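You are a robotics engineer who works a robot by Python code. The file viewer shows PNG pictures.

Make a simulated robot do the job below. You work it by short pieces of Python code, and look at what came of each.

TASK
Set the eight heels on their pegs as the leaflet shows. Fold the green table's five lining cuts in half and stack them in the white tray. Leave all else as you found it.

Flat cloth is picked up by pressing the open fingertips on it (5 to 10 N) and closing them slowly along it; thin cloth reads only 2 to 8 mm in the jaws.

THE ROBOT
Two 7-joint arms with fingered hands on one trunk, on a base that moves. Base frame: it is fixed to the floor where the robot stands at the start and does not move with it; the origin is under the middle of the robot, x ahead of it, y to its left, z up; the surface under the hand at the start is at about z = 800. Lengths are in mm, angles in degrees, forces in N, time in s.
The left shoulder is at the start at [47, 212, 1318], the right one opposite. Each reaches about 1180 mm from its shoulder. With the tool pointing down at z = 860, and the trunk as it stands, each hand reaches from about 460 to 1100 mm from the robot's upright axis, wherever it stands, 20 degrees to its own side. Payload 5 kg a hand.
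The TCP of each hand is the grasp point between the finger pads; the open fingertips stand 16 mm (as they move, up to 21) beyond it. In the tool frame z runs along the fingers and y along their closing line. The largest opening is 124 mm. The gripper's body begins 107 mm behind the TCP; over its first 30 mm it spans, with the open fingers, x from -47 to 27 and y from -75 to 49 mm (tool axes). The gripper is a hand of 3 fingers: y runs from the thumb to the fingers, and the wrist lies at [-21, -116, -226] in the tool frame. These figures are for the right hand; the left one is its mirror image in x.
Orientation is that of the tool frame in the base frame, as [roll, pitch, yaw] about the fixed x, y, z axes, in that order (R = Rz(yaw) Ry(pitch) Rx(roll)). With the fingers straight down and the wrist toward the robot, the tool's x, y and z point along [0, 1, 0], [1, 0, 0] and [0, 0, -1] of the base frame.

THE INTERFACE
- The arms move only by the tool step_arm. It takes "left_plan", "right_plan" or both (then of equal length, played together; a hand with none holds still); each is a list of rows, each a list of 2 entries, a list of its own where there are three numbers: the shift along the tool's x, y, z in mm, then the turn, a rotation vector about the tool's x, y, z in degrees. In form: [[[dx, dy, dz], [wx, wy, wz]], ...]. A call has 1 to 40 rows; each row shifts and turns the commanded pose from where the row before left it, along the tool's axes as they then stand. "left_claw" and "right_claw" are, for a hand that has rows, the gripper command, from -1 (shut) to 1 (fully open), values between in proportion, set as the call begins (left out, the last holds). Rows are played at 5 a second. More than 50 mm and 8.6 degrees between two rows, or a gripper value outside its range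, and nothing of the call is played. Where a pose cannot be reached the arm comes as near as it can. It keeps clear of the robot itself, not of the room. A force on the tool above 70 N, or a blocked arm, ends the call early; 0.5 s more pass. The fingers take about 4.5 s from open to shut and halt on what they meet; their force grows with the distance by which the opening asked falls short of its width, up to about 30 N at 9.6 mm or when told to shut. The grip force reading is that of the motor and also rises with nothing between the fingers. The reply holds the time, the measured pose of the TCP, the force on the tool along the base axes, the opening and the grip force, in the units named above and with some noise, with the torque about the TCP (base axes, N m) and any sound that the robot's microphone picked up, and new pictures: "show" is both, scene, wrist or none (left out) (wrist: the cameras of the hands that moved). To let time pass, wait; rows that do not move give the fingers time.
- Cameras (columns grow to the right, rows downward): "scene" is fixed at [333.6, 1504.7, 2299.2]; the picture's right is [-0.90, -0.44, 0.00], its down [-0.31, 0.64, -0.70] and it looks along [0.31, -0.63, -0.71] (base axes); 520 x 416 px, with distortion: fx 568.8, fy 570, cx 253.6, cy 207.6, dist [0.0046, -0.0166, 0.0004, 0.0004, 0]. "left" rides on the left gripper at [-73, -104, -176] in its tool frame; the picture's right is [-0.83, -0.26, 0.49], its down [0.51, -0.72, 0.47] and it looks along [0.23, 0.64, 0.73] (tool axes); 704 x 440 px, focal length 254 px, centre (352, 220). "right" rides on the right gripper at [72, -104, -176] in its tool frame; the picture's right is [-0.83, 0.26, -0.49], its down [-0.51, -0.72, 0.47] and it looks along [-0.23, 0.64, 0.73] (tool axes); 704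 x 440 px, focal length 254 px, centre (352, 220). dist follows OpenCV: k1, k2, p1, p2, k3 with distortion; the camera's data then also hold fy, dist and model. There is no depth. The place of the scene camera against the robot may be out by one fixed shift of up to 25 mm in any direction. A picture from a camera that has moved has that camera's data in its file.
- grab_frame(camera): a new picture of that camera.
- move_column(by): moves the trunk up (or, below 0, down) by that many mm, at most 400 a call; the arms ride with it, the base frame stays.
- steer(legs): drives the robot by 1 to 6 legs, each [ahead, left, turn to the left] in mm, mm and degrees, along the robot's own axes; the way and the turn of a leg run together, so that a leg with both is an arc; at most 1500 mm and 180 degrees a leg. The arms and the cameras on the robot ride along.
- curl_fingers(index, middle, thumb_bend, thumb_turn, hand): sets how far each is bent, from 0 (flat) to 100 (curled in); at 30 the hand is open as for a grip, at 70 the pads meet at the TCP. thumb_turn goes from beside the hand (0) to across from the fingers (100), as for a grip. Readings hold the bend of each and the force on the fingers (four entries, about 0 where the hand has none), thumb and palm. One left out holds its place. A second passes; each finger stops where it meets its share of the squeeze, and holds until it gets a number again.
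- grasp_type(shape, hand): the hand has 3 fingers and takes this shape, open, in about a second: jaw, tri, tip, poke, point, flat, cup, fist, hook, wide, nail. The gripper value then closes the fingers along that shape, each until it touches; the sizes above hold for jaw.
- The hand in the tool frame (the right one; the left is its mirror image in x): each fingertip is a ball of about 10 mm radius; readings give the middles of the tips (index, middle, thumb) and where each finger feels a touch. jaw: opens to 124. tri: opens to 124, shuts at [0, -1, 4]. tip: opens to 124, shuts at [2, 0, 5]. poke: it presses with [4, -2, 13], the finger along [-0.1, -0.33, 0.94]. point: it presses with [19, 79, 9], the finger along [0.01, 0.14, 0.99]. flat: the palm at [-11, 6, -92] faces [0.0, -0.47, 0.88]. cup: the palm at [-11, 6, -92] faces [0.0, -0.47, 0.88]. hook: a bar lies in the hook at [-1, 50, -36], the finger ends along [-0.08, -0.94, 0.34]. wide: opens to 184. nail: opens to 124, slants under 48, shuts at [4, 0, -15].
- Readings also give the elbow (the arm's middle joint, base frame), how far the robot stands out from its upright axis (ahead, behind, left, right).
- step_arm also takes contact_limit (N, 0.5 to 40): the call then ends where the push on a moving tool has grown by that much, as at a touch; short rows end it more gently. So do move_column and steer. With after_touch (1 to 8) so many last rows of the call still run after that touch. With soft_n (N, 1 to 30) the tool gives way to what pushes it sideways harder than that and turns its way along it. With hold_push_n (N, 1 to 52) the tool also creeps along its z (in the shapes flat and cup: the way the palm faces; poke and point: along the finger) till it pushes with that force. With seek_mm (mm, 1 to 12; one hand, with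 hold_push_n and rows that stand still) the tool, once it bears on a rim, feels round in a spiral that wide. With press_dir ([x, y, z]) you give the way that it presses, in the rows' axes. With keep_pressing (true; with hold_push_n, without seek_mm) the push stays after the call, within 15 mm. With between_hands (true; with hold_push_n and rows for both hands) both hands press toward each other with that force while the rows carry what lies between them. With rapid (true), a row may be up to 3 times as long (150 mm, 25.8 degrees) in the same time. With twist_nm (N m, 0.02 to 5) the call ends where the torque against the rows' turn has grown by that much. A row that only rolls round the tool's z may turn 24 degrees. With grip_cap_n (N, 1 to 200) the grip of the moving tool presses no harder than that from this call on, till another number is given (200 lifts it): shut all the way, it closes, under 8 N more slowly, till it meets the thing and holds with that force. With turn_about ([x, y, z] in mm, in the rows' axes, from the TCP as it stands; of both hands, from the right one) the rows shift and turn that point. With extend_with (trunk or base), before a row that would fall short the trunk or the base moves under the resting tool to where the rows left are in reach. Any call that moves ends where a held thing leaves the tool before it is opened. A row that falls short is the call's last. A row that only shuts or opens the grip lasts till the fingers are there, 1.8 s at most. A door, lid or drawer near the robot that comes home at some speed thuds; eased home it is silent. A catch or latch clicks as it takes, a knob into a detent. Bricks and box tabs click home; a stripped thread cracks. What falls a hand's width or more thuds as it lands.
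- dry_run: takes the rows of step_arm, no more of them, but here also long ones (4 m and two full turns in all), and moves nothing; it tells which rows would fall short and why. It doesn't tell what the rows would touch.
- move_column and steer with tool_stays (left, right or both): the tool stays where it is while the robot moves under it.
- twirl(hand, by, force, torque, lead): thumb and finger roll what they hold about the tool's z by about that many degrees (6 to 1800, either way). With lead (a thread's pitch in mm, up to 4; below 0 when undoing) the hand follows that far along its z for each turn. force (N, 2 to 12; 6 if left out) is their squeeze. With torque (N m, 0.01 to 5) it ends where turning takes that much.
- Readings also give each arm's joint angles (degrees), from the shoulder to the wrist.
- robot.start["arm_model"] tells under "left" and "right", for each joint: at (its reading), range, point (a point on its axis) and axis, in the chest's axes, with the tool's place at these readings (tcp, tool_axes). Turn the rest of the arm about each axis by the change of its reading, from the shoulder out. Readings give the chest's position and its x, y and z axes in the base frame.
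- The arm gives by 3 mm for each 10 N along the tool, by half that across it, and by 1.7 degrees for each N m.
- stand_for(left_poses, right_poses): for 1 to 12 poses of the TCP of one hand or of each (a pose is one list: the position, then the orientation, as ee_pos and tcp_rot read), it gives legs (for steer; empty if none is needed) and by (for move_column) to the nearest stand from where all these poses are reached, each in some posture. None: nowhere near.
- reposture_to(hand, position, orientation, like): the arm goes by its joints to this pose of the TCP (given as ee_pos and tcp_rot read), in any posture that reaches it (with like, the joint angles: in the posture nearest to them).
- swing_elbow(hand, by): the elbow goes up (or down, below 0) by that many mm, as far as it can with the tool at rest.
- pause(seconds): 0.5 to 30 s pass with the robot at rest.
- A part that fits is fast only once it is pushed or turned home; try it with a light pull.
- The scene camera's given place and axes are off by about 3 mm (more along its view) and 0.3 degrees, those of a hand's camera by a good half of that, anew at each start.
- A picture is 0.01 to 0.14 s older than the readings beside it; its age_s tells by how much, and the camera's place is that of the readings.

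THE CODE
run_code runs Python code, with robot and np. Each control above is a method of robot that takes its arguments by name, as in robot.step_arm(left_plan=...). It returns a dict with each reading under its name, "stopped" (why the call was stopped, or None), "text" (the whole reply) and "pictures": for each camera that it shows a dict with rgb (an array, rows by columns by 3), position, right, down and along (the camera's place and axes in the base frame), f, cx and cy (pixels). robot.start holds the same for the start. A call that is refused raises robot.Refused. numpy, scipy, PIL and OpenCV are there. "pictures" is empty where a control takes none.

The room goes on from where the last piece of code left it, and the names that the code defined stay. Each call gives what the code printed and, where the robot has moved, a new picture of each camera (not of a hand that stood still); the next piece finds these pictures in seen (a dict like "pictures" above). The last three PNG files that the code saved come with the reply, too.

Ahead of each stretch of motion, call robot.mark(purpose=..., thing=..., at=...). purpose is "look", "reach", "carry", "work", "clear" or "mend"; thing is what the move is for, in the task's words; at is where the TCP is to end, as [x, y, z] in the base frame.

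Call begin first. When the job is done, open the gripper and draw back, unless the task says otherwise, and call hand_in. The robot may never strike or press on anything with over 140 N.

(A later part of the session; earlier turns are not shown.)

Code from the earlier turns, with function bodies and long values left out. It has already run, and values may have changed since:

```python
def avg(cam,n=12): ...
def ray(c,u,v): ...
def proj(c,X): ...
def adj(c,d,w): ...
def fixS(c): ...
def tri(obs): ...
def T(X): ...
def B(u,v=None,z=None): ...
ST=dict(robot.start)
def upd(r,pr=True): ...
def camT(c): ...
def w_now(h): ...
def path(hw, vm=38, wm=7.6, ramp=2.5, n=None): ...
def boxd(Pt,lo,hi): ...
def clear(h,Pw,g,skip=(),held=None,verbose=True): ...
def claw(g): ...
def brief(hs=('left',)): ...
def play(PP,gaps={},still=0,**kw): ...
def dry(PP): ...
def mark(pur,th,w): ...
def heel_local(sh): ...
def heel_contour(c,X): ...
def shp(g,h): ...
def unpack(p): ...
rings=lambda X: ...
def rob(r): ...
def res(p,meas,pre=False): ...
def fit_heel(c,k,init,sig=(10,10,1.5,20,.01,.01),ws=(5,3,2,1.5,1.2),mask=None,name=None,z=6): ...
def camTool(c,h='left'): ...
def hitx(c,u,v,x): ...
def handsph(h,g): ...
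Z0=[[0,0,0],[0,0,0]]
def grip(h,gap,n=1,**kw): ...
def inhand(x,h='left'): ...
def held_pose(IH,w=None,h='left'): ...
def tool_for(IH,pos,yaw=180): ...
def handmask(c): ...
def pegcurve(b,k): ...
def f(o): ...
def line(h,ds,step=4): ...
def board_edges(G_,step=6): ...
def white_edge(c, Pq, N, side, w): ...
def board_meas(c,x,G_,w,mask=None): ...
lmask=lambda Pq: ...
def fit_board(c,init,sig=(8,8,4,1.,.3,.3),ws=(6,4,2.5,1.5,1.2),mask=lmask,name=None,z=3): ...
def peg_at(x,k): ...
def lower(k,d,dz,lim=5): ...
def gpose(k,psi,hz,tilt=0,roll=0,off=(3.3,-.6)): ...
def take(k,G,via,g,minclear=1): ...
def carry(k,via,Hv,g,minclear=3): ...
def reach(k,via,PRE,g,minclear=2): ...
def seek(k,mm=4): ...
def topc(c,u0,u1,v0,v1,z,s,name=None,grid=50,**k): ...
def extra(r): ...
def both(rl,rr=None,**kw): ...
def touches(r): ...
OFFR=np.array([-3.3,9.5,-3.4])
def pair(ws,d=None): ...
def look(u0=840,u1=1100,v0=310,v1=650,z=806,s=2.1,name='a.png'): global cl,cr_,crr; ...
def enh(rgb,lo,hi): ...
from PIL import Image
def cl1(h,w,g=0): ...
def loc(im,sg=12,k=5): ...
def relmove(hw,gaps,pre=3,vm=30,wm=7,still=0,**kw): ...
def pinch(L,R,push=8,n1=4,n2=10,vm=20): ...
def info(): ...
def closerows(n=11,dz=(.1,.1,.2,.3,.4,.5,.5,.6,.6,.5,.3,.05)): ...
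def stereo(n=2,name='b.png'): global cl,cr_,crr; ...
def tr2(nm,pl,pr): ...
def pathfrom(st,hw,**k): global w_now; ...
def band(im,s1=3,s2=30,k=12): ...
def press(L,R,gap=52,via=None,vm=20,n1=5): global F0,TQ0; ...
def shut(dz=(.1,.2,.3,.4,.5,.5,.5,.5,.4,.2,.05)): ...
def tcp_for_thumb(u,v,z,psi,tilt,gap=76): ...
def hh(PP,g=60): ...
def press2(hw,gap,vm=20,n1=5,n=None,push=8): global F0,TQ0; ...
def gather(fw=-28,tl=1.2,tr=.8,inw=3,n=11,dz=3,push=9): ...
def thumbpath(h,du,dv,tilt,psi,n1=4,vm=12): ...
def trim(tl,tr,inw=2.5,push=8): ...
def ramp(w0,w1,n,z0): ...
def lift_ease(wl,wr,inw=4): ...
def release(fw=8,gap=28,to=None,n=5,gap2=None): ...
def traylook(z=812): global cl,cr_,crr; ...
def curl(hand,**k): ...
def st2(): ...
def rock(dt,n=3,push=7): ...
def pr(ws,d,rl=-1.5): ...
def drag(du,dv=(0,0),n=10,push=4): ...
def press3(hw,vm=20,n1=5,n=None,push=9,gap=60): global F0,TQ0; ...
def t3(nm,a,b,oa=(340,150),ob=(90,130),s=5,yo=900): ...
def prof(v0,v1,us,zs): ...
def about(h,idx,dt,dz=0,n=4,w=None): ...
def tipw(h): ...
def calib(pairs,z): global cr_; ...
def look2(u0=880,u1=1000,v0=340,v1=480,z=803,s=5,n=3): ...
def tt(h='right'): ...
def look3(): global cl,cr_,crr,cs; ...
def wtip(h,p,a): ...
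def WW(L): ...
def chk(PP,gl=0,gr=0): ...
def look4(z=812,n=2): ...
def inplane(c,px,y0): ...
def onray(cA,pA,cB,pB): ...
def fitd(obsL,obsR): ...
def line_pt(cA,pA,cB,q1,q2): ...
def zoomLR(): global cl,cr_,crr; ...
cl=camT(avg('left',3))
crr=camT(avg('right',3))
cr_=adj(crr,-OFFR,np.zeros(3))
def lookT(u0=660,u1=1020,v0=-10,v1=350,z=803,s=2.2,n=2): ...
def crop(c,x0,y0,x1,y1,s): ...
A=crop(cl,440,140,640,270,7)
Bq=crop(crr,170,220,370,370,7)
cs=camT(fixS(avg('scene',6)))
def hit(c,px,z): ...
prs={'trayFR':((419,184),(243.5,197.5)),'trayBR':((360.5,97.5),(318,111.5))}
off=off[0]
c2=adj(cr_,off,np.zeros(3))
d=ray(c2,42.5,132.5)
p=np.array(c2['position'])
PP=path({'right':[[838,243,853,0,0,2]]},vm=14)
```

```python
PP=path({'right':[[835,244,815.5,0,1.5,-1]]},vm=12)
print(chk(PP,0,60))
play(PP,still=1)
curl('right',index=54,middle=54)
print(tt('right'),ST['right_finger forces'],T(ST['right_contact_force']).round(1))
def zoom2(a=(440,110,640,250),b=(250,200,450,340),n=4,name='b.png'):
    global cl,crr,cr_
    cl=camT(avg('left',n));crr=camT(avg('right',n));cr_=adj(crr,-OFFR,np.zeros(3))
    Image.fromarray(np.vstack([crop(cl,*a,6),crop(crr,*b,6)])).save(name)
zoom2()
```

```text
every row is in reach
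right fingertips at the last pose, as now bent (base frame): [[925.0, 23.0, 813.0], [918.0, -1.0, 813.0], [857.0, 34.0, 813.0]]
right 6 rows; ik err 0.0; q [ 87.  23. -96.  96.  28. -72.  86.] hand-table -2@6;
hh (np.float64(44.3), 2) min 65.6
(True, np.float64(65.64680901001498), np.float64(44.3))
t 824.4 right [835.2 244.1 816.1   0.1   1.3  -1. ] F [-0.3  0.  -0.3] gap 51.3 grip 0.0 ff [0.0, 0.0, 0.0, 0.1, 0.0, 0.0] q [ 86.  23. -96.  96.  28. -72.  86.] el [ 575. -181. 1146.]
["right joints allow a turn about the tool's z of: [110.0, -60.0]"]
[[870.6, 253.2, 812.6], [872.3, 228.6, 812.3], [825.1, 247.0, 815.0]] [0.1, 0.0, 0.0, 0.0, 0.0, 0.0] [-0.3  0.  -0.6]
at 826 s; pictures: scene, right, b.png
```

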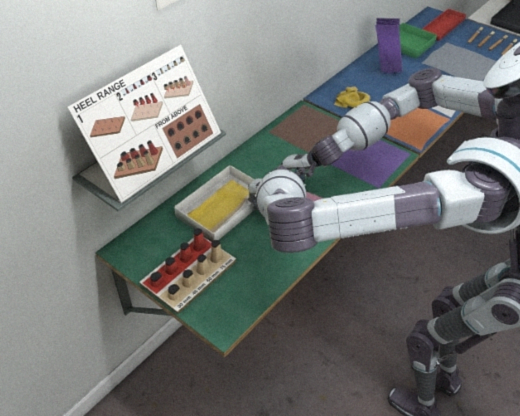

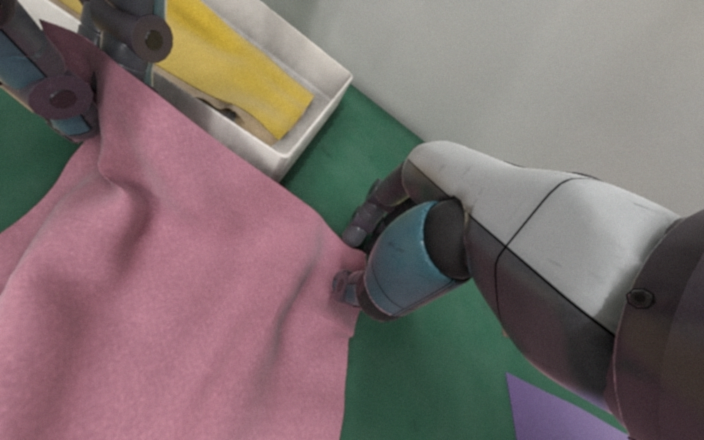

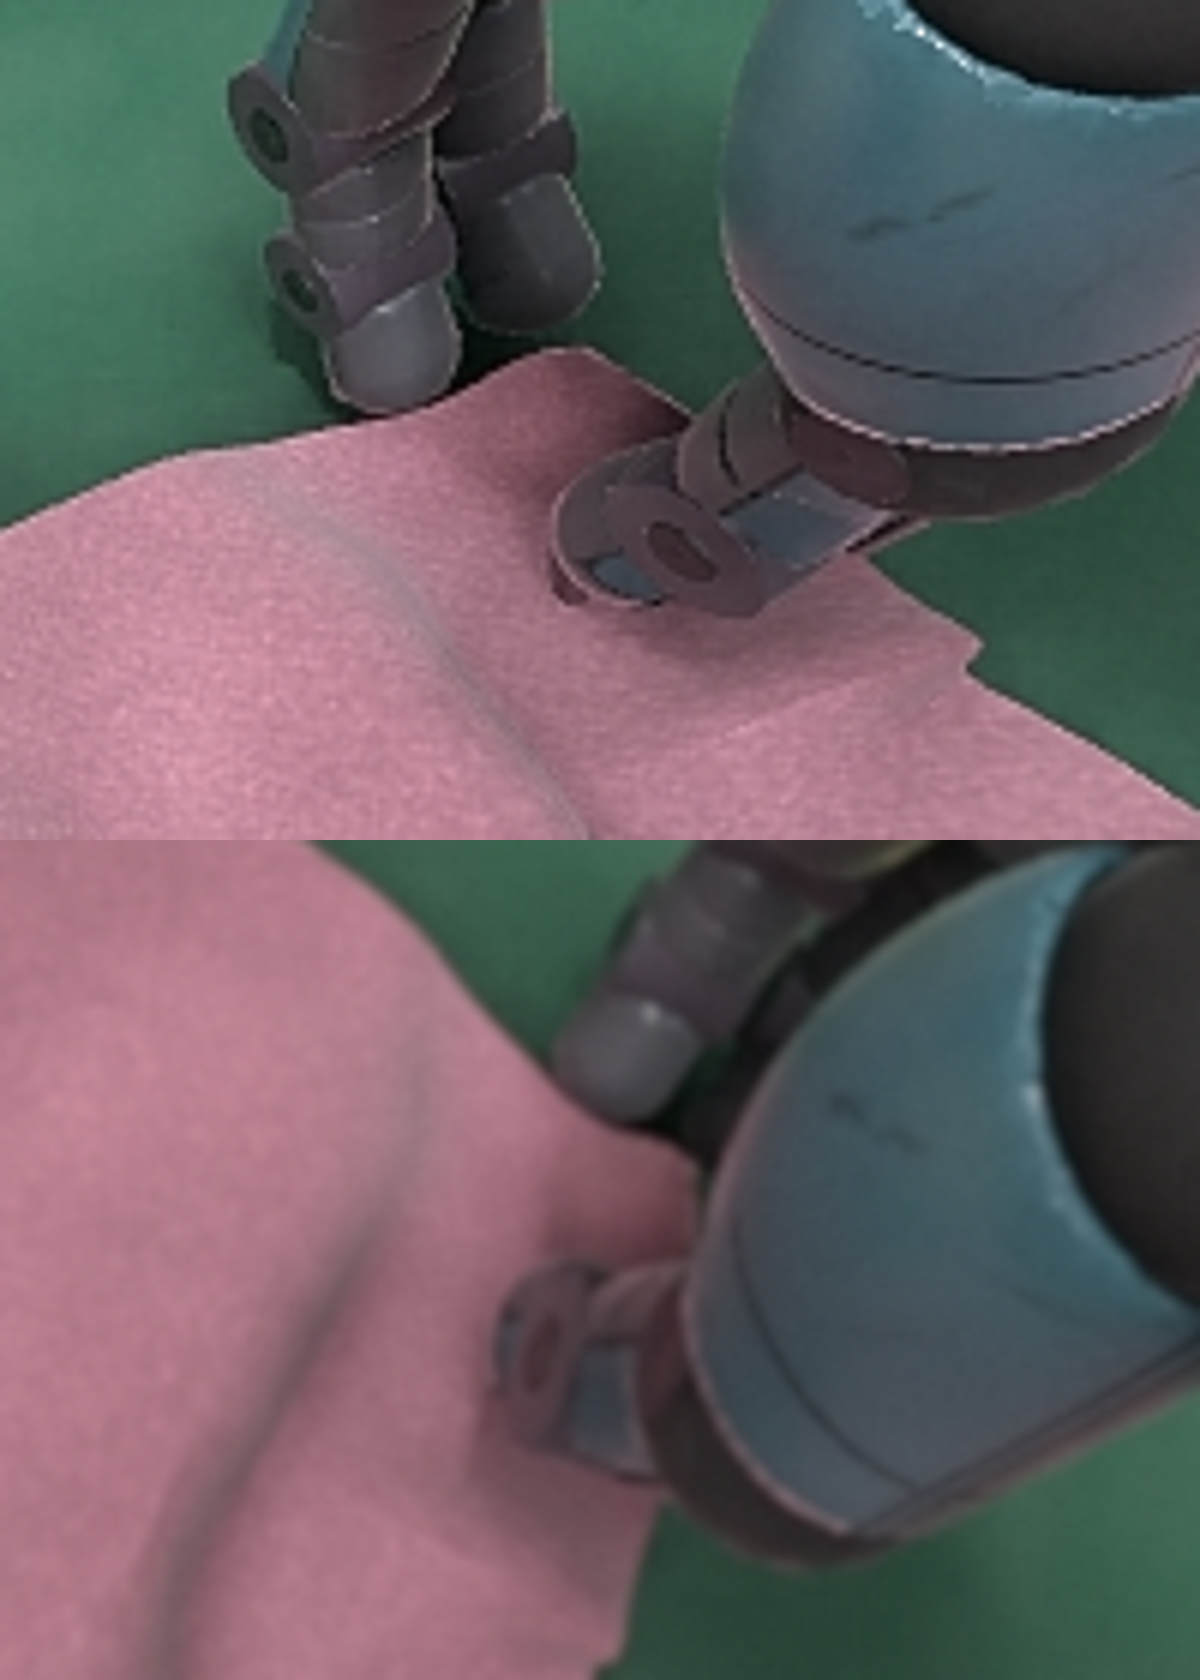

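```python
w=w_now('right')
play({'right':np.array([w,w+[0,0,-2.5,0,0,0],w+[0,0,-4,0,0,0]])},still=1)
curl('right',index=63,middle=63)
print(tt('right'),ST['right_finger forces'],T(ST['right_contact_force']).round(1))
zoom2()
```

```text
t 826.6 right [835.1 244.2 812.7   0.1   1.3  -0.9] F [-0.6 -0.2  2.1] gap 31.0 grip 0.0 ff [0.1, 0.1, 0.0, 0.1, 0.0, 0.0] q [ 86.  23. -96.  95.  28. -72.  86.] el [ 575. -180. 1144.]
["right joints allow a turn about the tool's z of: [110.0, -60.0]"]
[[858.8, 251.0, 807.3], [857.1, 228.1, 808.4], [822.9, 247.4, 809.6]] [0.0, 0.0, 0.0, 0.0, 0.1, 0.1] [ 0.6 -0.3  2.7]
at 828 s; pictures: scene, right, b.png
```

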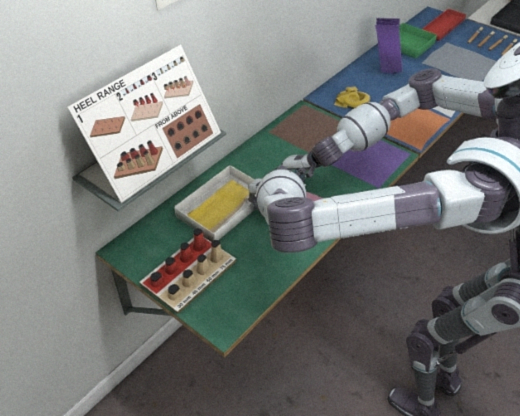

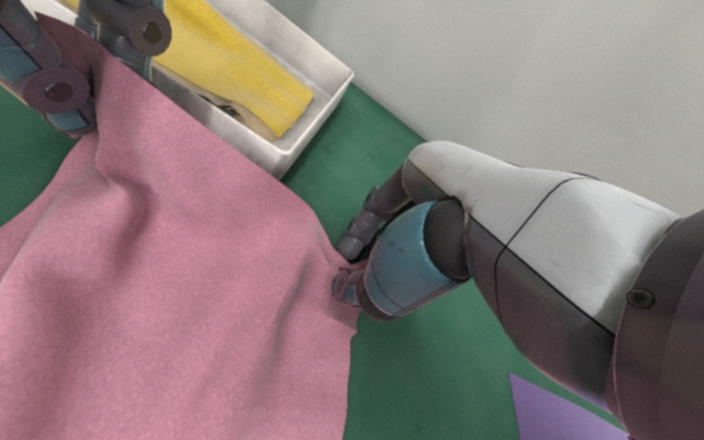

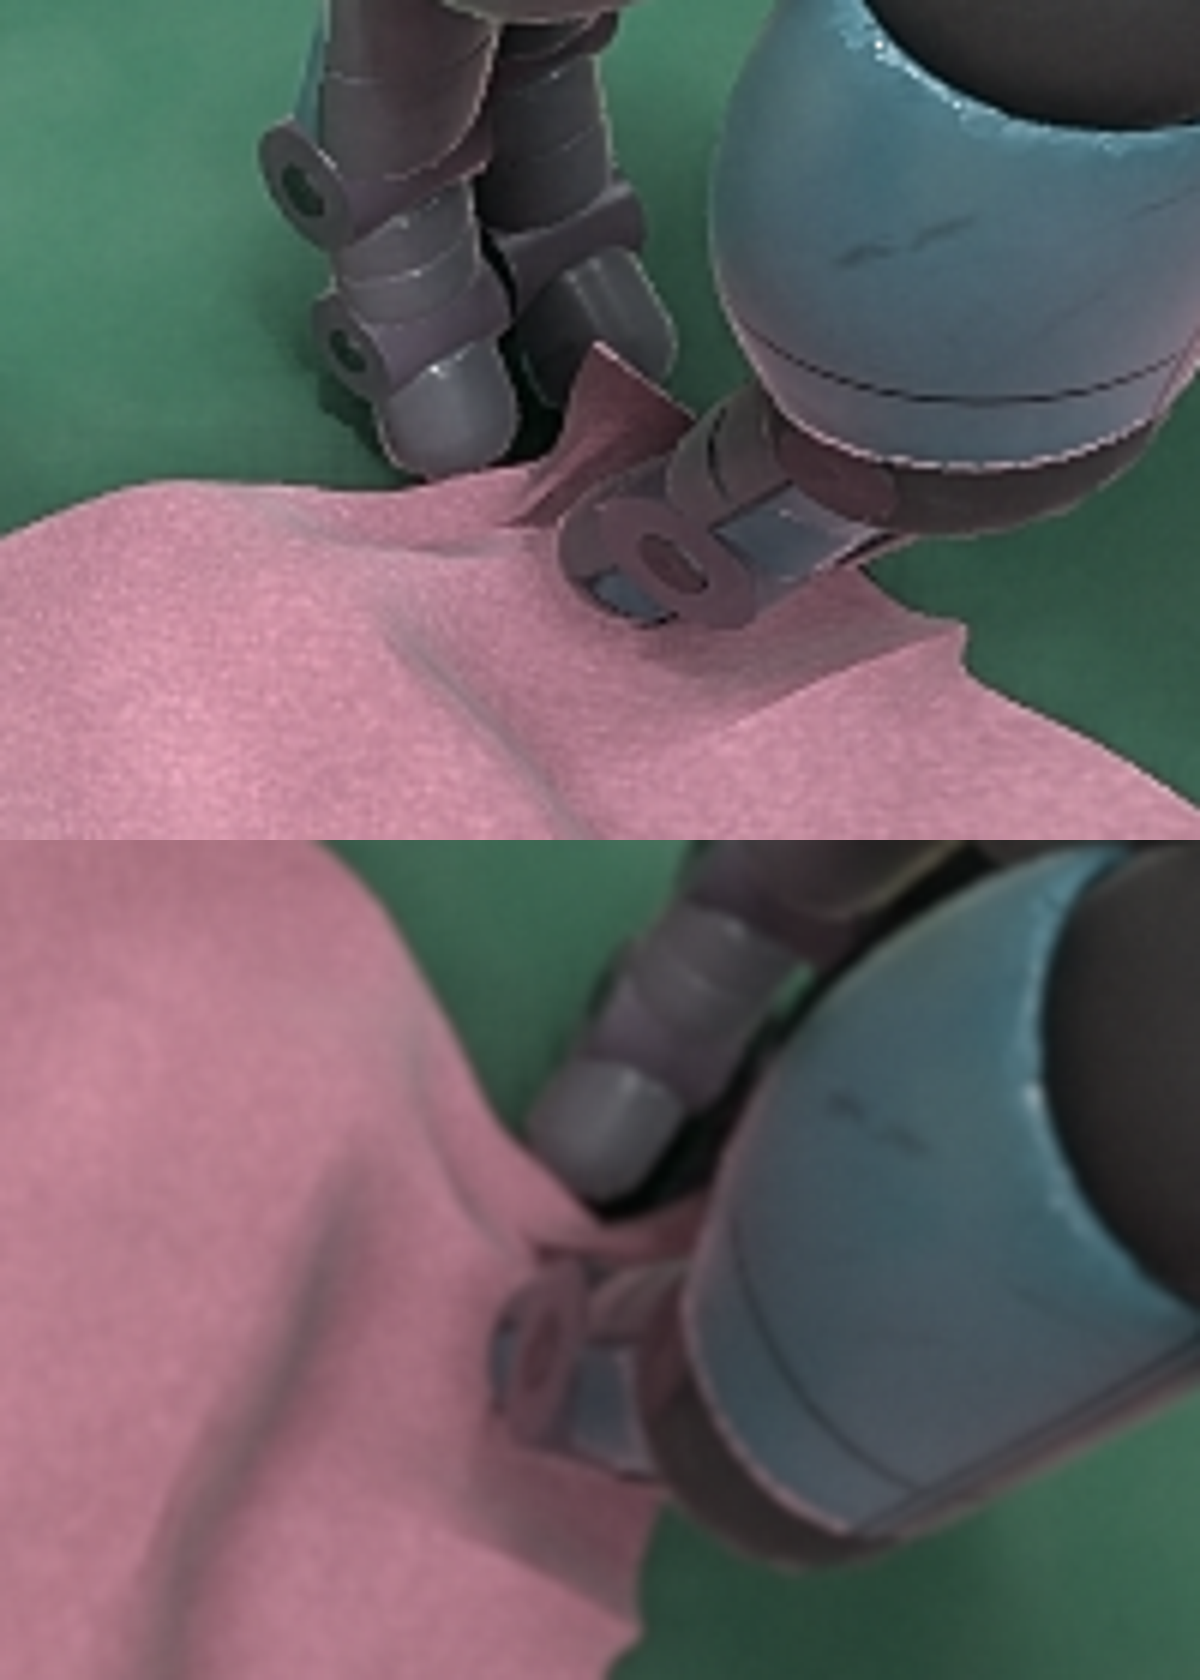

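```python
robot.mark(purpose='work',thing='pink lining cut',at=B(835,244,813).tolist())
r=upd(robot.step_arm(right_plan=[Z0]*5,right_claw=-1,grip_cap_n=20));brief(['right']);extra(r)
print(tt('right'),ST['right_finger forces'])
robot.mark(purpose='carry',thing='pink lining cut',at=B(832,232,875).tolist())
w=w_now('right')
PP=path({'right':[[834,242,835,0,1,1],[830,230,870,0,0,3]]},vm=14)
play(PP,still=1)
zoom2((440,70,640,210),(230,200,430,340),name='a.png')
stereo(2,'b.png')
```

```text
t 830.4 right [834.7 244.8 813.1   0.1   1.3  -0.9] F [-1.4  0.9  2.6] gap 0.0 grip 19.6 ff [0.1, 0.1, 0.0, 0.0, 0.0, 0.0] q [ 86.  23. -96.  96.  28. -72.  86.] el [ 575. -180. 1144.]
[[841.1, 255.3, 807.0], [840.9, 228.5, 808.4], [828.0, 244.5, 808.9]] [0.1, 0.1, 0.0, 0.0, 0.0, 0.0]
t 832.2 right [829.6 229.3 868.9  -0.4   0.1   2.9] F [-0.4 -0.  -0.4] gap 0.0 grip 19.8 ff [0.0, 0.0, 0.1, 0.0, 0.0, 0.0] q [ 89.  28. -94. 102.  33. -72.  86.] el [ 572. -216. 1171.]
["right joints allow a turn about the tool's z of: [110.0, -60.0]"]
at 832 s; pictures: scene, right, a.png, b.png
```

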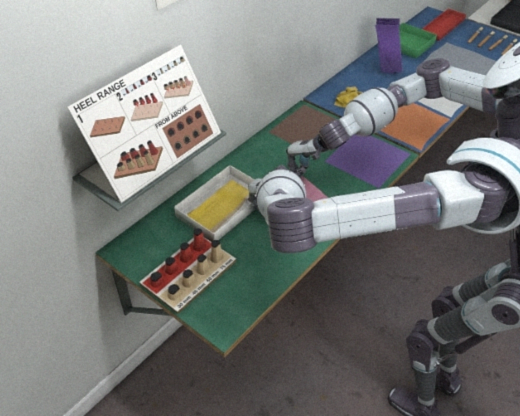

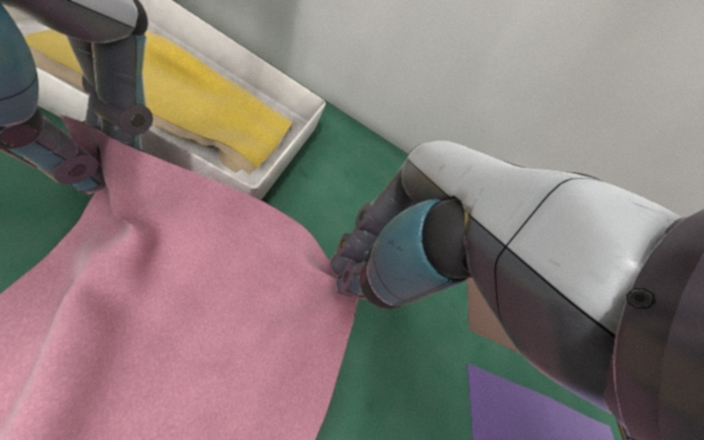

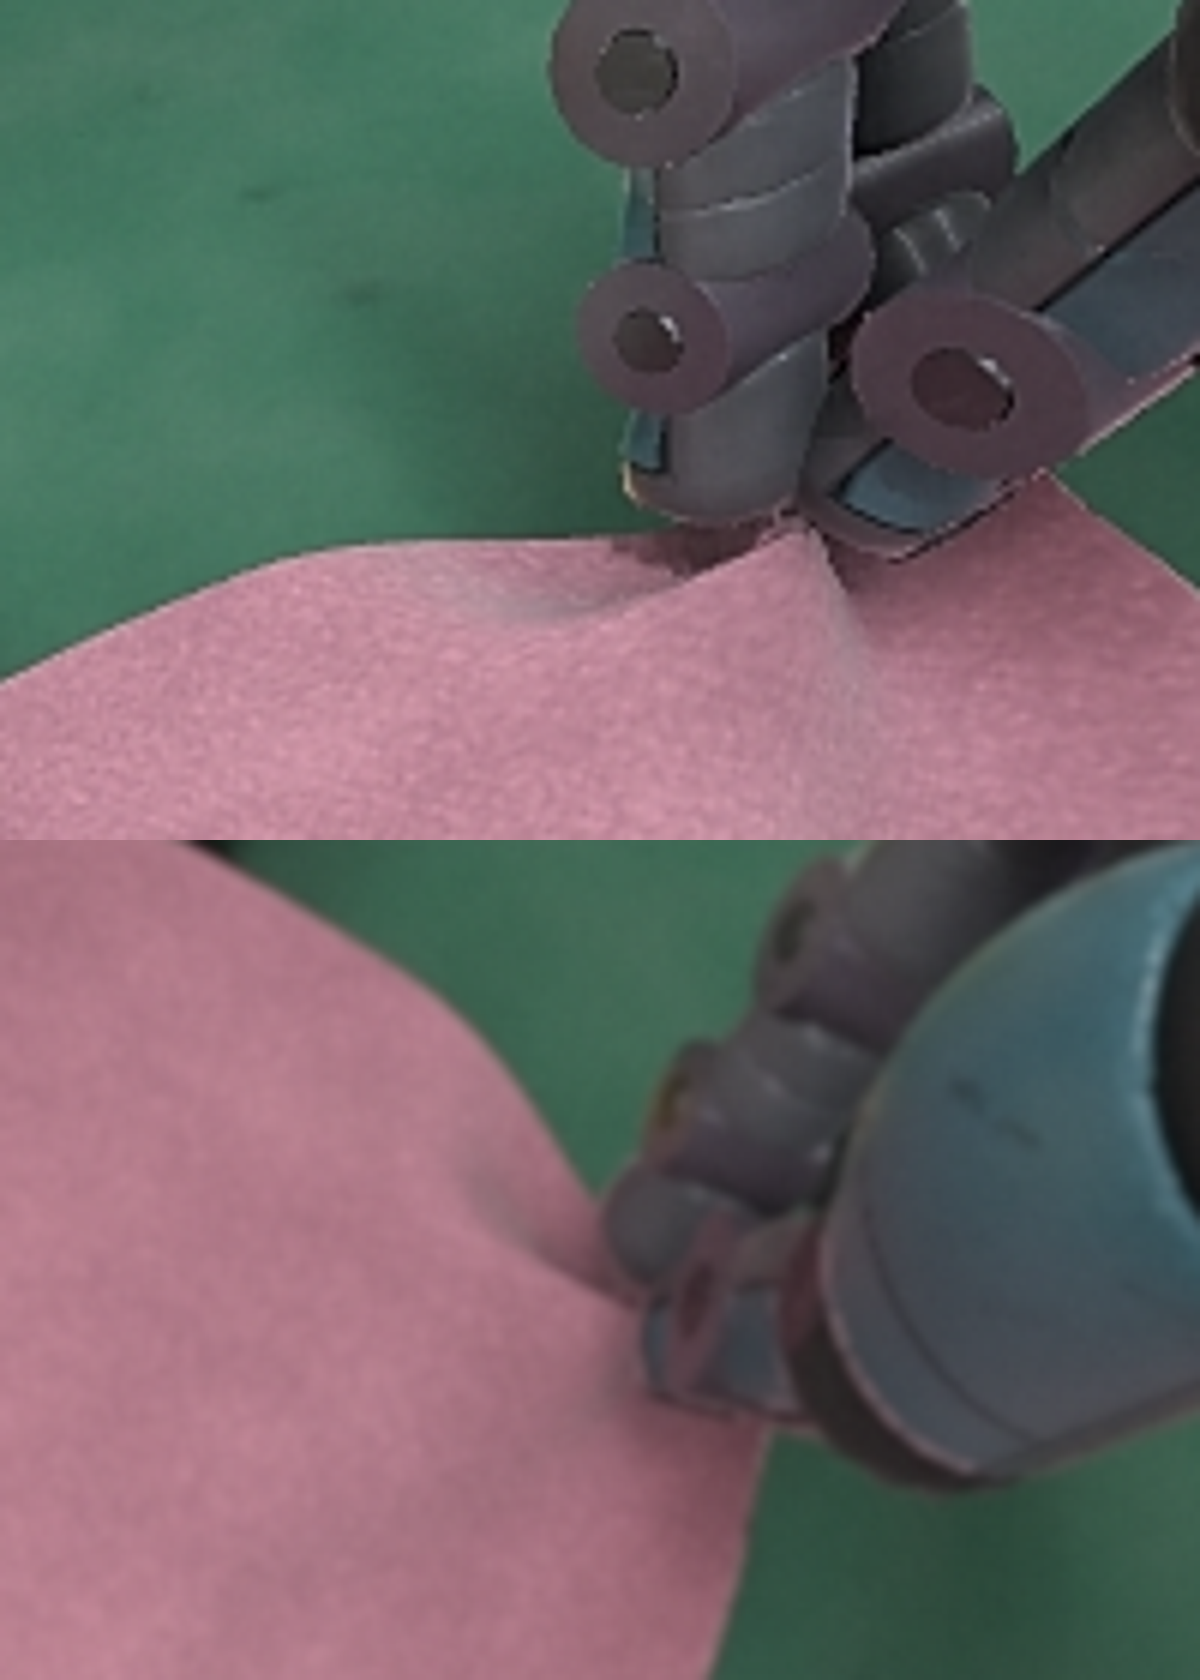

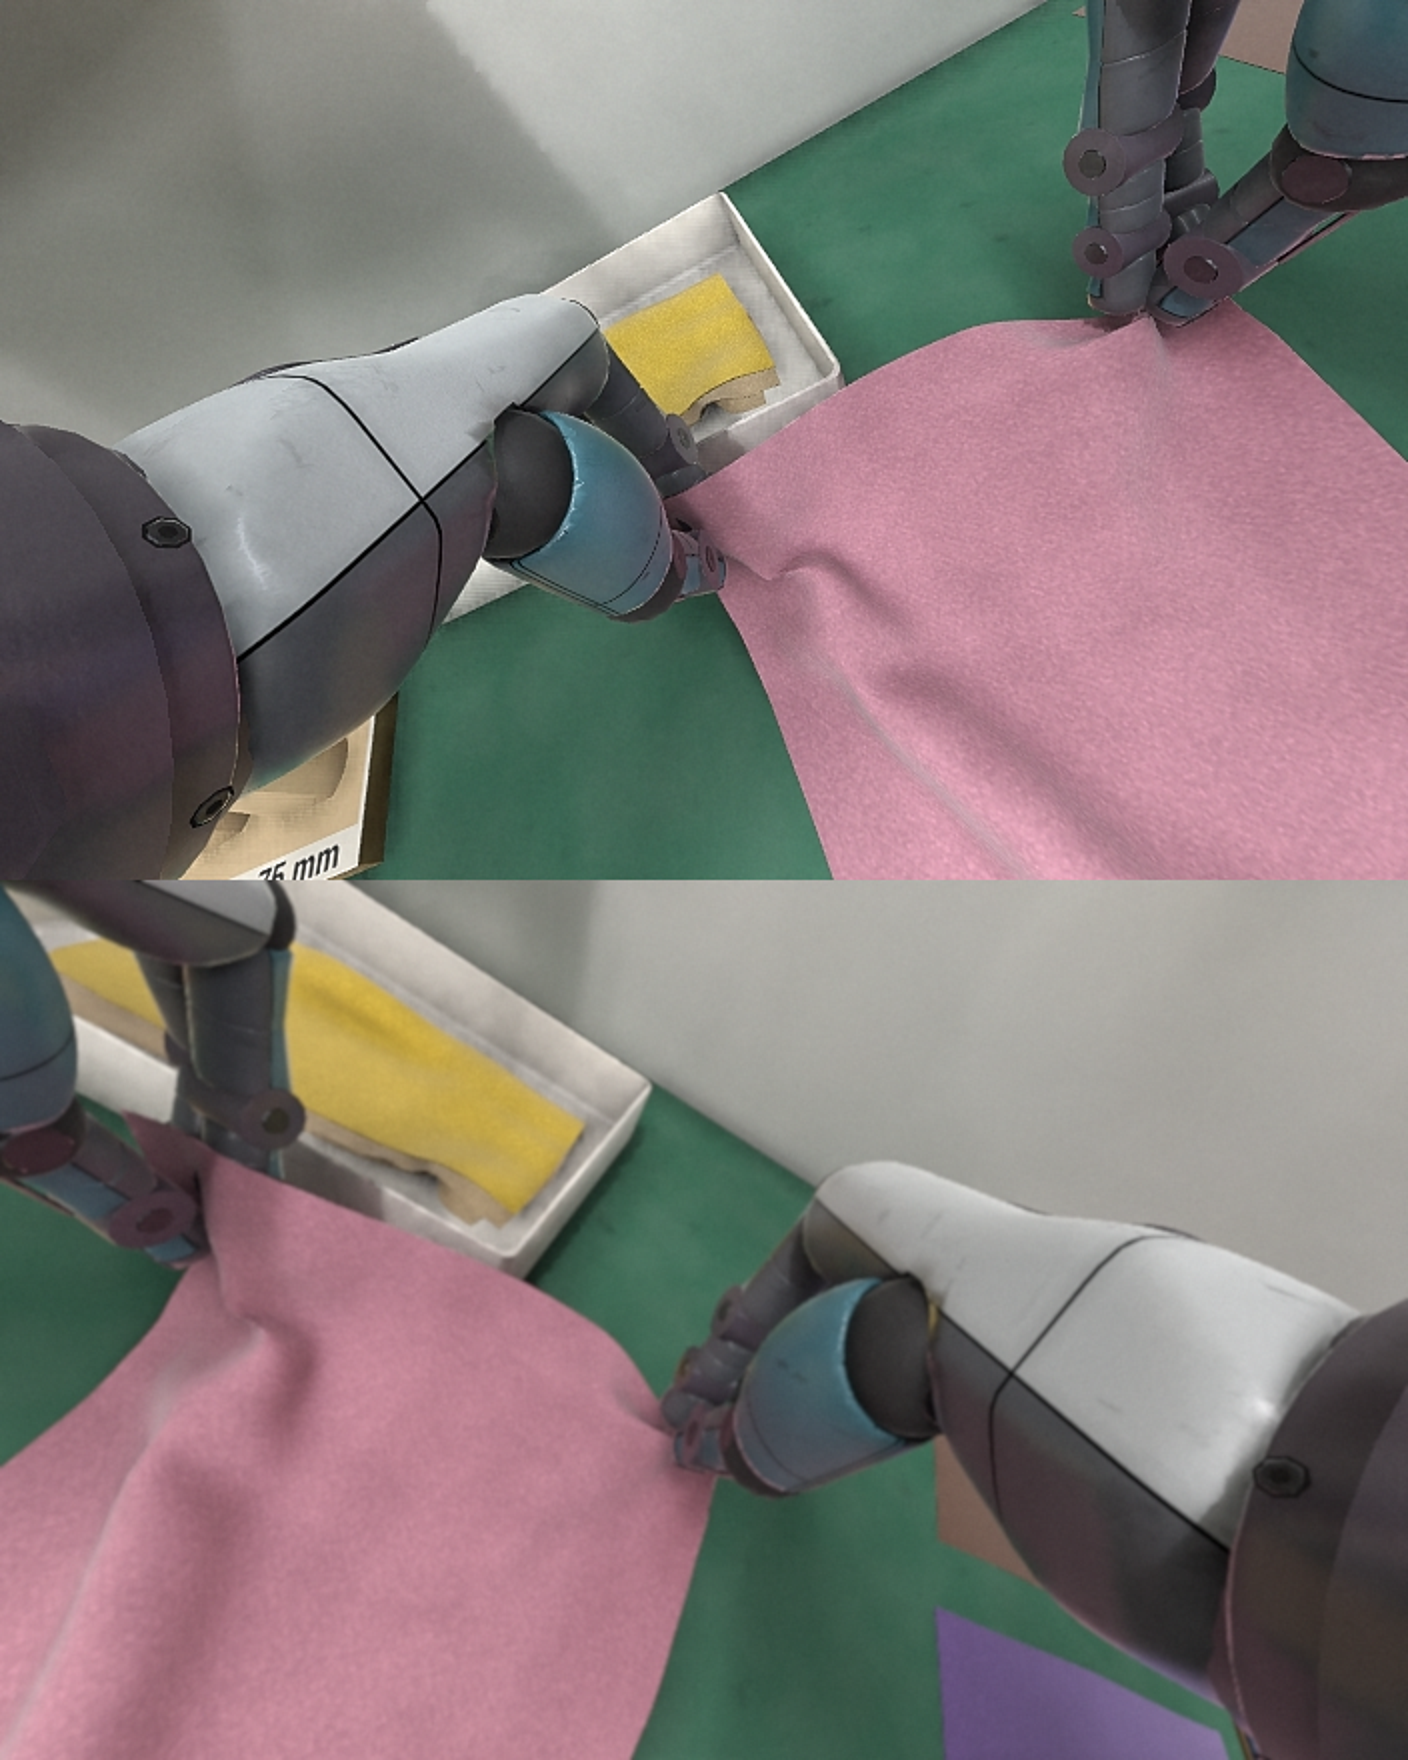

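```python
def LW(L,dv=218,dz=24,du=0,rl=-5,rr=3):
    return WW([((u,v,z),(0,t,rl),(u+du,v-dv,z+dz),(0,t,rr)) for u,v,z,t in L])
robot.mark(purpose='carry',thing='pink lining cut',at=B(870,470,1080).tolist())
PP=path(LW([(815,430,900,3),(815,436,985,11),(840,452,1055,19),(866,475,1076,23)]),vm=22)
ok=chk(PP)
if ok[0] and ok[1]>15:
    play(PP,still=3);look3()
```

```text
every row is in reach
left fingertips at the last pose, as now bent (base frame): [[959.0, 234.0, 1080.0], [968.0, 259.0, 1078.0], [952.0, 250.0, 1076.0]]
right fingertips at the last pose, as now bent (base frame): [[911.0, 53.0, 1099.0], [905.0, 27.0, 1099.0], [897.0, 44.0, 1096.0]]
left 15 rows; ik err 0.0; q [ 119.   67. -112.  119.   26.  -48.   87.] hand-tray 17@0; hand-table 33@0;
right 15 rows; ik err 0.0; q [102.  26. -89. 112.  23. -85.  90.] 
hh (np.float64(60.6), 15) min 16.6
t 836.0 left [ 866.1  475.7 1082.1   -0.1   23.    -4.7] F [-0.  -0.7  0. ] gap 0.0 grip 15.1 ff [0.1, 0.1, 0.0, 0.1, 0.0, 0.0] q [ 118.   67. -111.  119.   26.  -49.   86.] el [ 379.  828. 1340.]
t 836.0 right [ 862.5  266.9 1101.5    0.2   23.2    2.9] F [-0.6  0.3 -0.2] gap 0.0 grip 19.9 ff [0.0, 0.1, 0.0, 0.0, 0.1, 0.0] q [102.  26. -89. 112.  23. -85.  90.] el [ 600. -201. 1264.]
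["left joints allow a turn about the tool's z of: [40.0, -110.0]", "right joints allow a turn about the tool's z of: [90.0, -80.0]"]
at 837 s; pictures: scene, right, left, b.png, a.png
```

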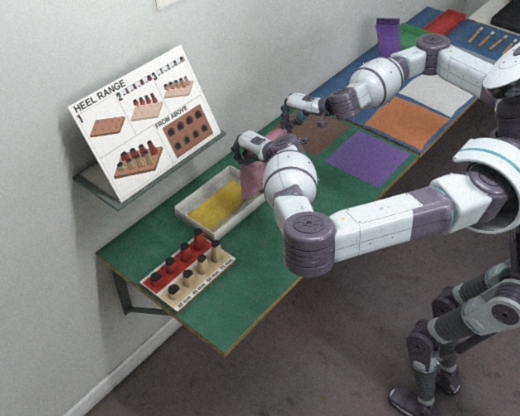

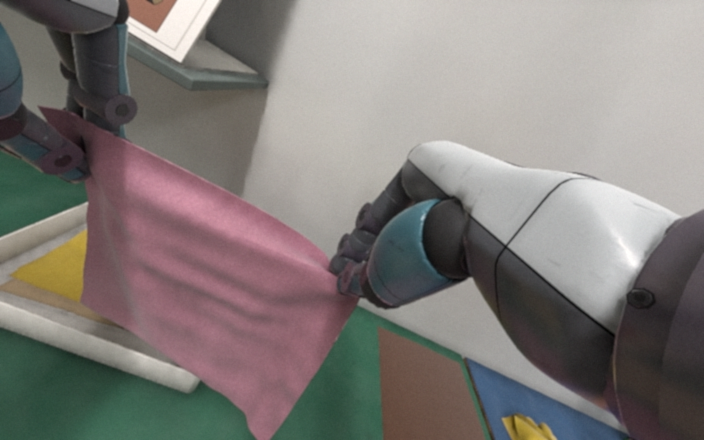

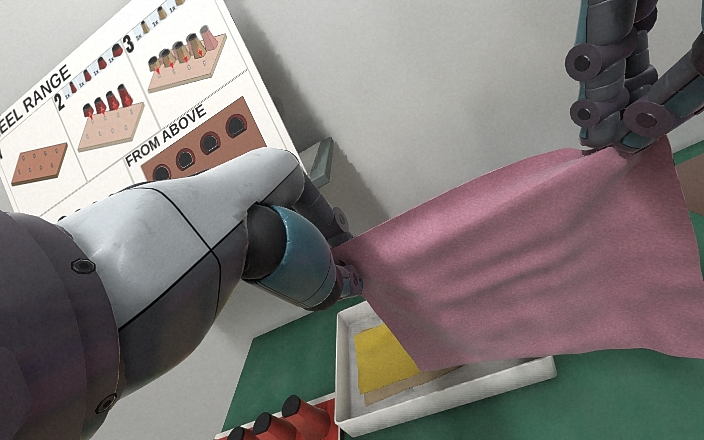

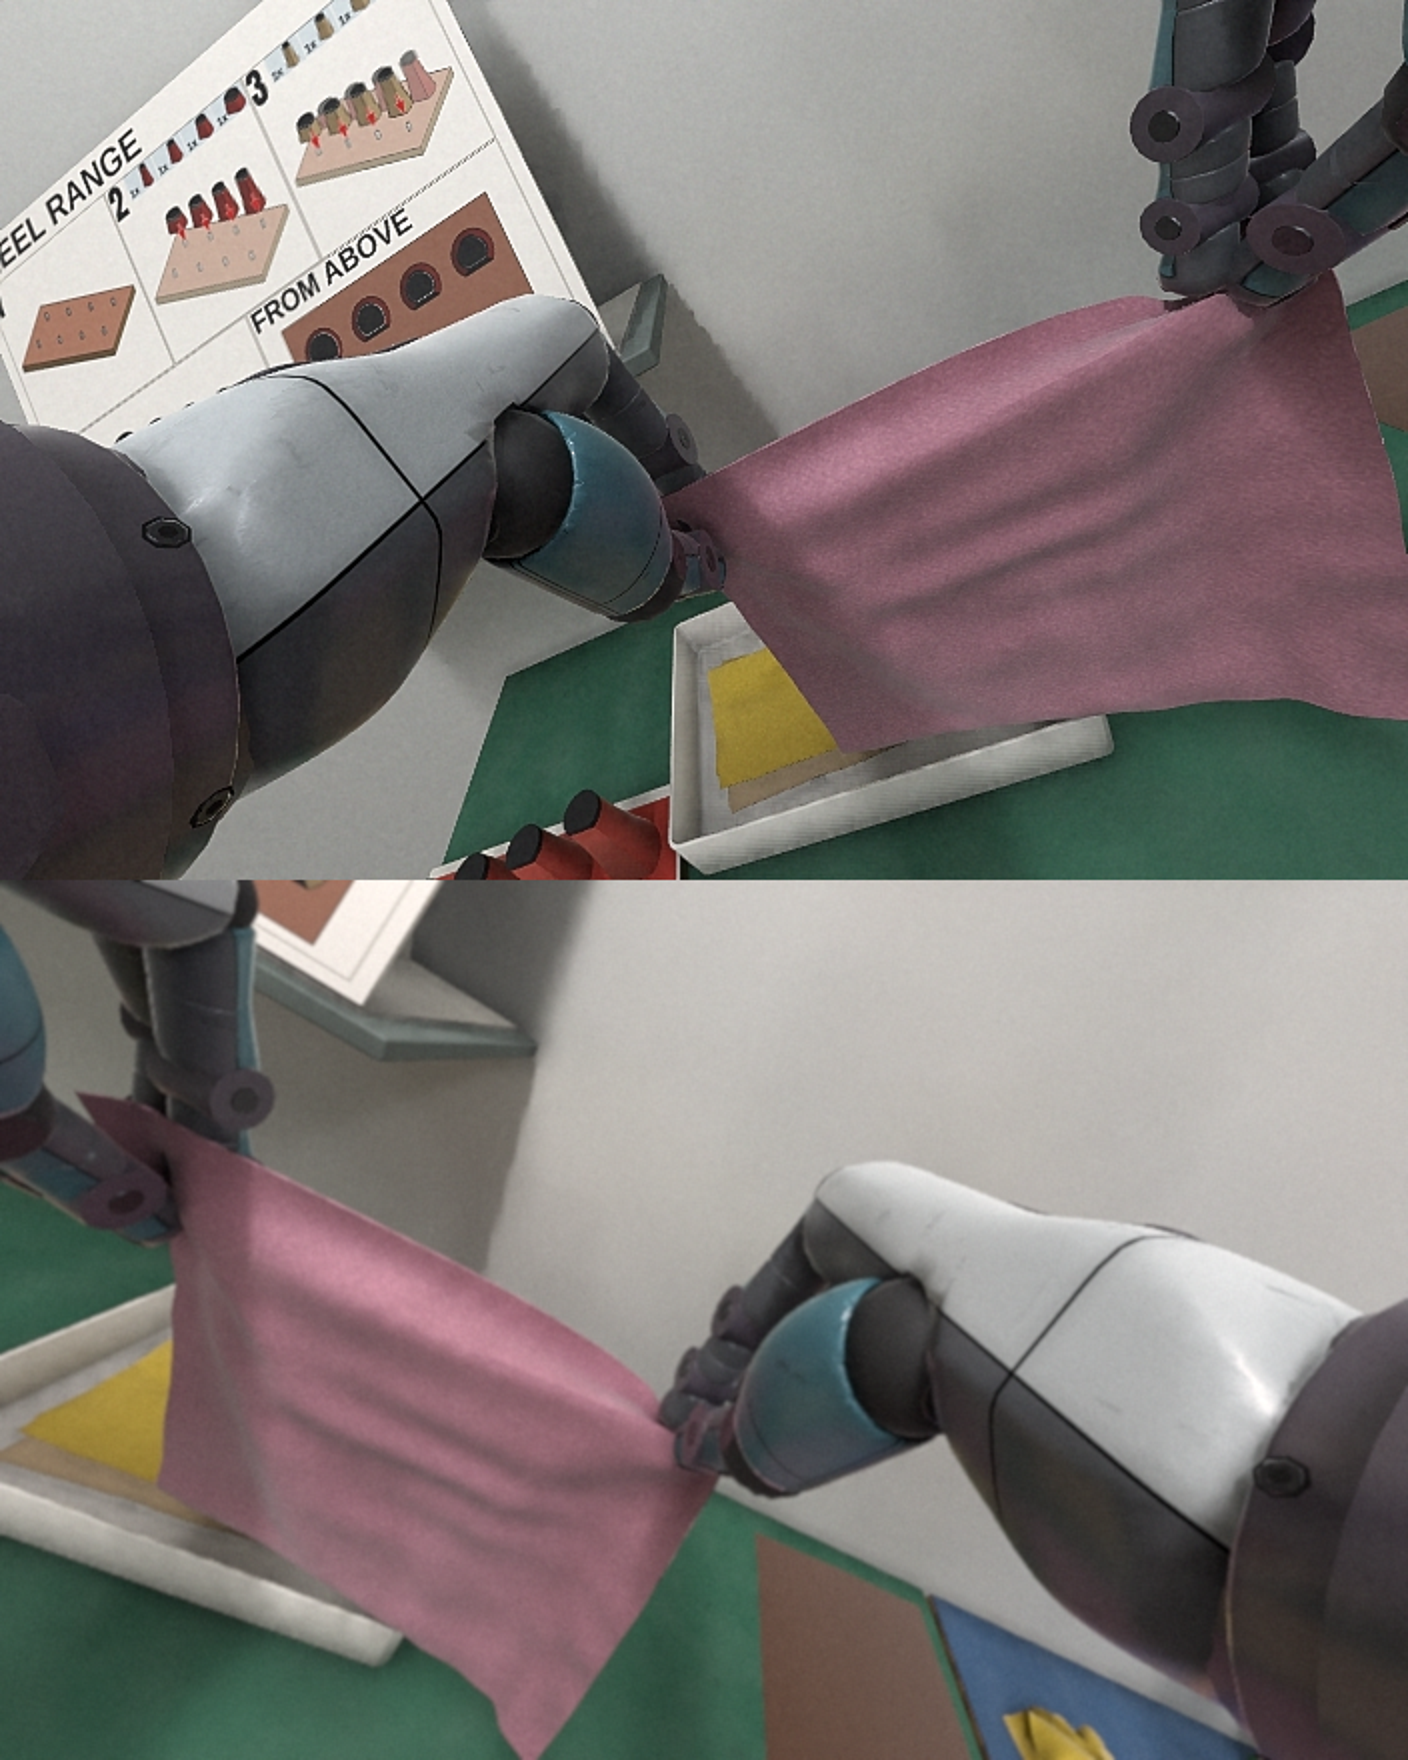

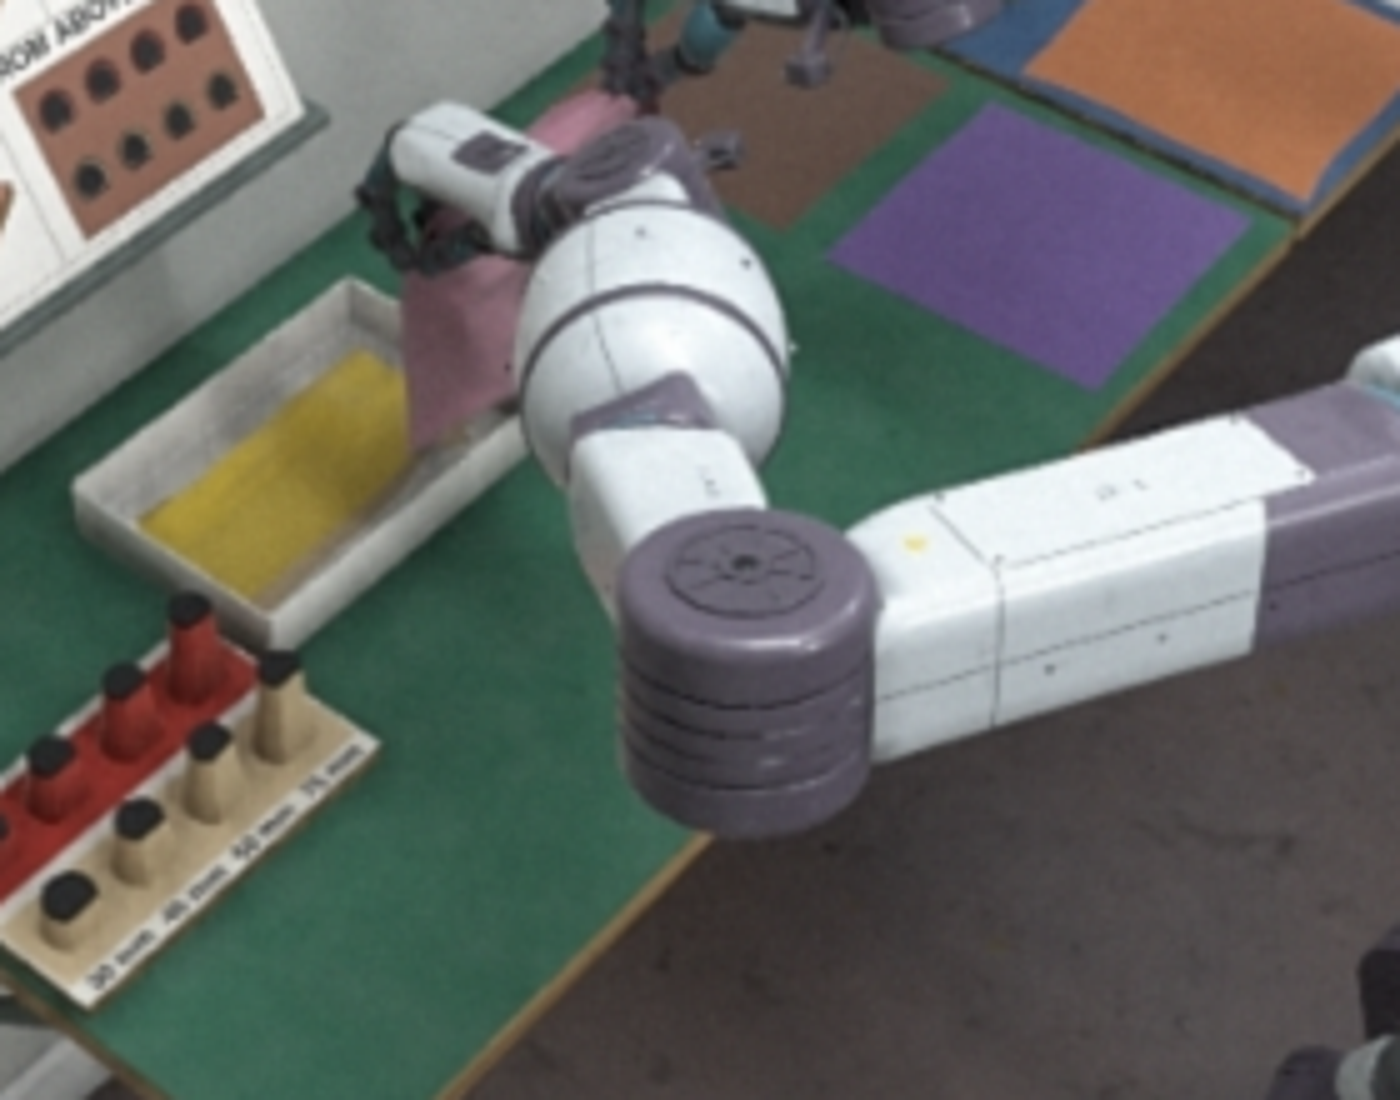

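```python
print(tri([(cl,(420,376)),(cs,(242,201))]),tri([(cr_,(79,304)),(cs,(242,201))]),tri([(cl,(420,376)),(cr_,(79,304))]))
def hitu(c,px,u):
    d=ray(c,*px);p=np.array(c['position']);return (p+d*(u-p[0])/d[0]).round(1)
for u in(860,870,880,890): print(u,'BL',hitu(cl,(420,376),u),hitu(cr_,(79,304),u),'BR',hitu(cr_,(266.5,442),u),'hem',hitu(cr_,(248,410),u),hitu(cl,(645,349),u),'TRedge',hitu(cl,(668,137),u))
print(tipw('left'),tipw('right'))
for k,a in {'trayFL':(336.5,421),'trayFR':(553,357),'trayBL':(337,314)}.items(): print(k,hit(cl,a,850).round(1))
for k,a in {'yFL':(360,394),'yBL':(354,332),'tanFL':(365,405)}.items(): print(k,hit(cl,a,812).round(1))
print('trayFR by right',hit(cr_,(197,378),850).round(1))
```

```text
(array([874.56500807, 486.65303789, 892.08837324]), [1.3, 0.36]) (array([883.36583659, 479.05362211, 882.83758393]), [4.03, 0.99]) (array([908.04184317, 499.39648231, 839.17121952]), [2.18, 2.7])
860 BL [860.  480.3 921.3] [860.  457.2 933.3] BR [860.  204.4 777.7] hem [860.  256.6 846.2] [860.  253.5 828.5] TRedge [ 860.   245.3 1079.5]
870 BL [870.  484.4 903.1] [870.  465.6 914.8] BR [870.  197.  749.5] hem [870.  252.4 822.3] [870.  243.4 804.5] TRedge [ 870.   234.6 1071.3]
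880 BL [880.  488.6 884.9] [880.  474.  896.3] BR [880.  189.6 721.3] hem [880.  248.3 798.4] [880.  233.2 780.4] TRedge [ 880.   224.  1063.1]
890 BL [890.  492.7 866.7] [890.  482.4 877.9] BR [890.  182.2 693.1] hem [890.  244.1 774.5] [890.  223.1 756.4] TRedge [ 890.   213.3 1054.9]
[[871.2, 465.5, 1080.6], [873.4, 491.7, 1079.0], [861.0, 478.8, 1076.1]] [[871.6, 268.2, 1102.0], [872.6, 241.6, 1101.2], [860.8, 256.6, 1098.7]]
trayFL [879.7 629.2 850. ]
trayFR [870.3 340.2 850. ]
trayBL [1066.4  628.8  850. ]
yFL [924.6 608.1 812. ]
yBL [1041.3  611.6  812. ]
tanFL [906.8 600.9 812. ]
trayFR by right [872.8 330.3 850. ]
at 837 s; pictures: none, as the robot has not moved
```

```python
def LW2(L,rl=-5,rr=3):
    return WW([((u,v,z),(0,t,rl),(u+du,v-dv,z+dz),(0,t,rr)) for u,v,z,t,du,dv,dz in L])
robot.mark(purpose='carry',thing='pink lining cut',at=B(896,593,1055).tolist())
PP=path(LW2([(886,530,1076,28,20,217,24),(893,585,1068,29,32,216,24),(896,593,1056,29,34,216,24)]),vm=20)
ok=chk(PP)
if ok[0] and ok[1]>12:
    play(PP,still=3);look3()
```

```text
every row is in reach
left fingertips at the last pose, as now bent (base frame): [[1017.0, 341.0, 1060.0], [1025.0, 366.0, 1058.0], [1010.0, 357.0, 1055.0]]
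right fingertips at the last pose, as now bent (base frame): [[1002.0, 153.0, 1080.0], [996.0, 126.0, 1080.0], [989.0, 144.0, 1075.0]]
left 10 rows; ik err 0.0; q [ 114.   74. -111.  111.   16.  -34.   87.] 
right 10 rows; ik err 0.0; q [100.  11. -92.  94.  15. -82.  92.] 
hh (np.float64(59.2), 3) min 39.8
t 840.7 left [ 894.9  593.1 1061.     0.1   29.1   -5.2] F [ 0.3 -1.1  0. ] gap 0.0 grip 15.0 ff [0.1, 0.0, 0.1, 0.0, 0.1, 0.0] q [ 113.   74. -110.  111.   15.  -34.   88.] el [ 323.  853. 1319.]
t 840.7 right [ 926.1  385.9 1082.2   -0.    28.9    3.1] F [-0.2  0.9 -0.2] gap 0.0 grip 19.9 ff [0.0, 0.0, 0.0, 0.1, 0.0, 0.1] q [100.  11. -92.  94.  15. -82.  92.] el [ 629.  -77. 1247.]
["left joints allow a turn about the tool's z of: [40.0, -130.0]", "right joints allow a turn about the tool's z of: [100.0, -80.0]"]
at 841 s; pictures: scene, right, left, b.png, a.png
```

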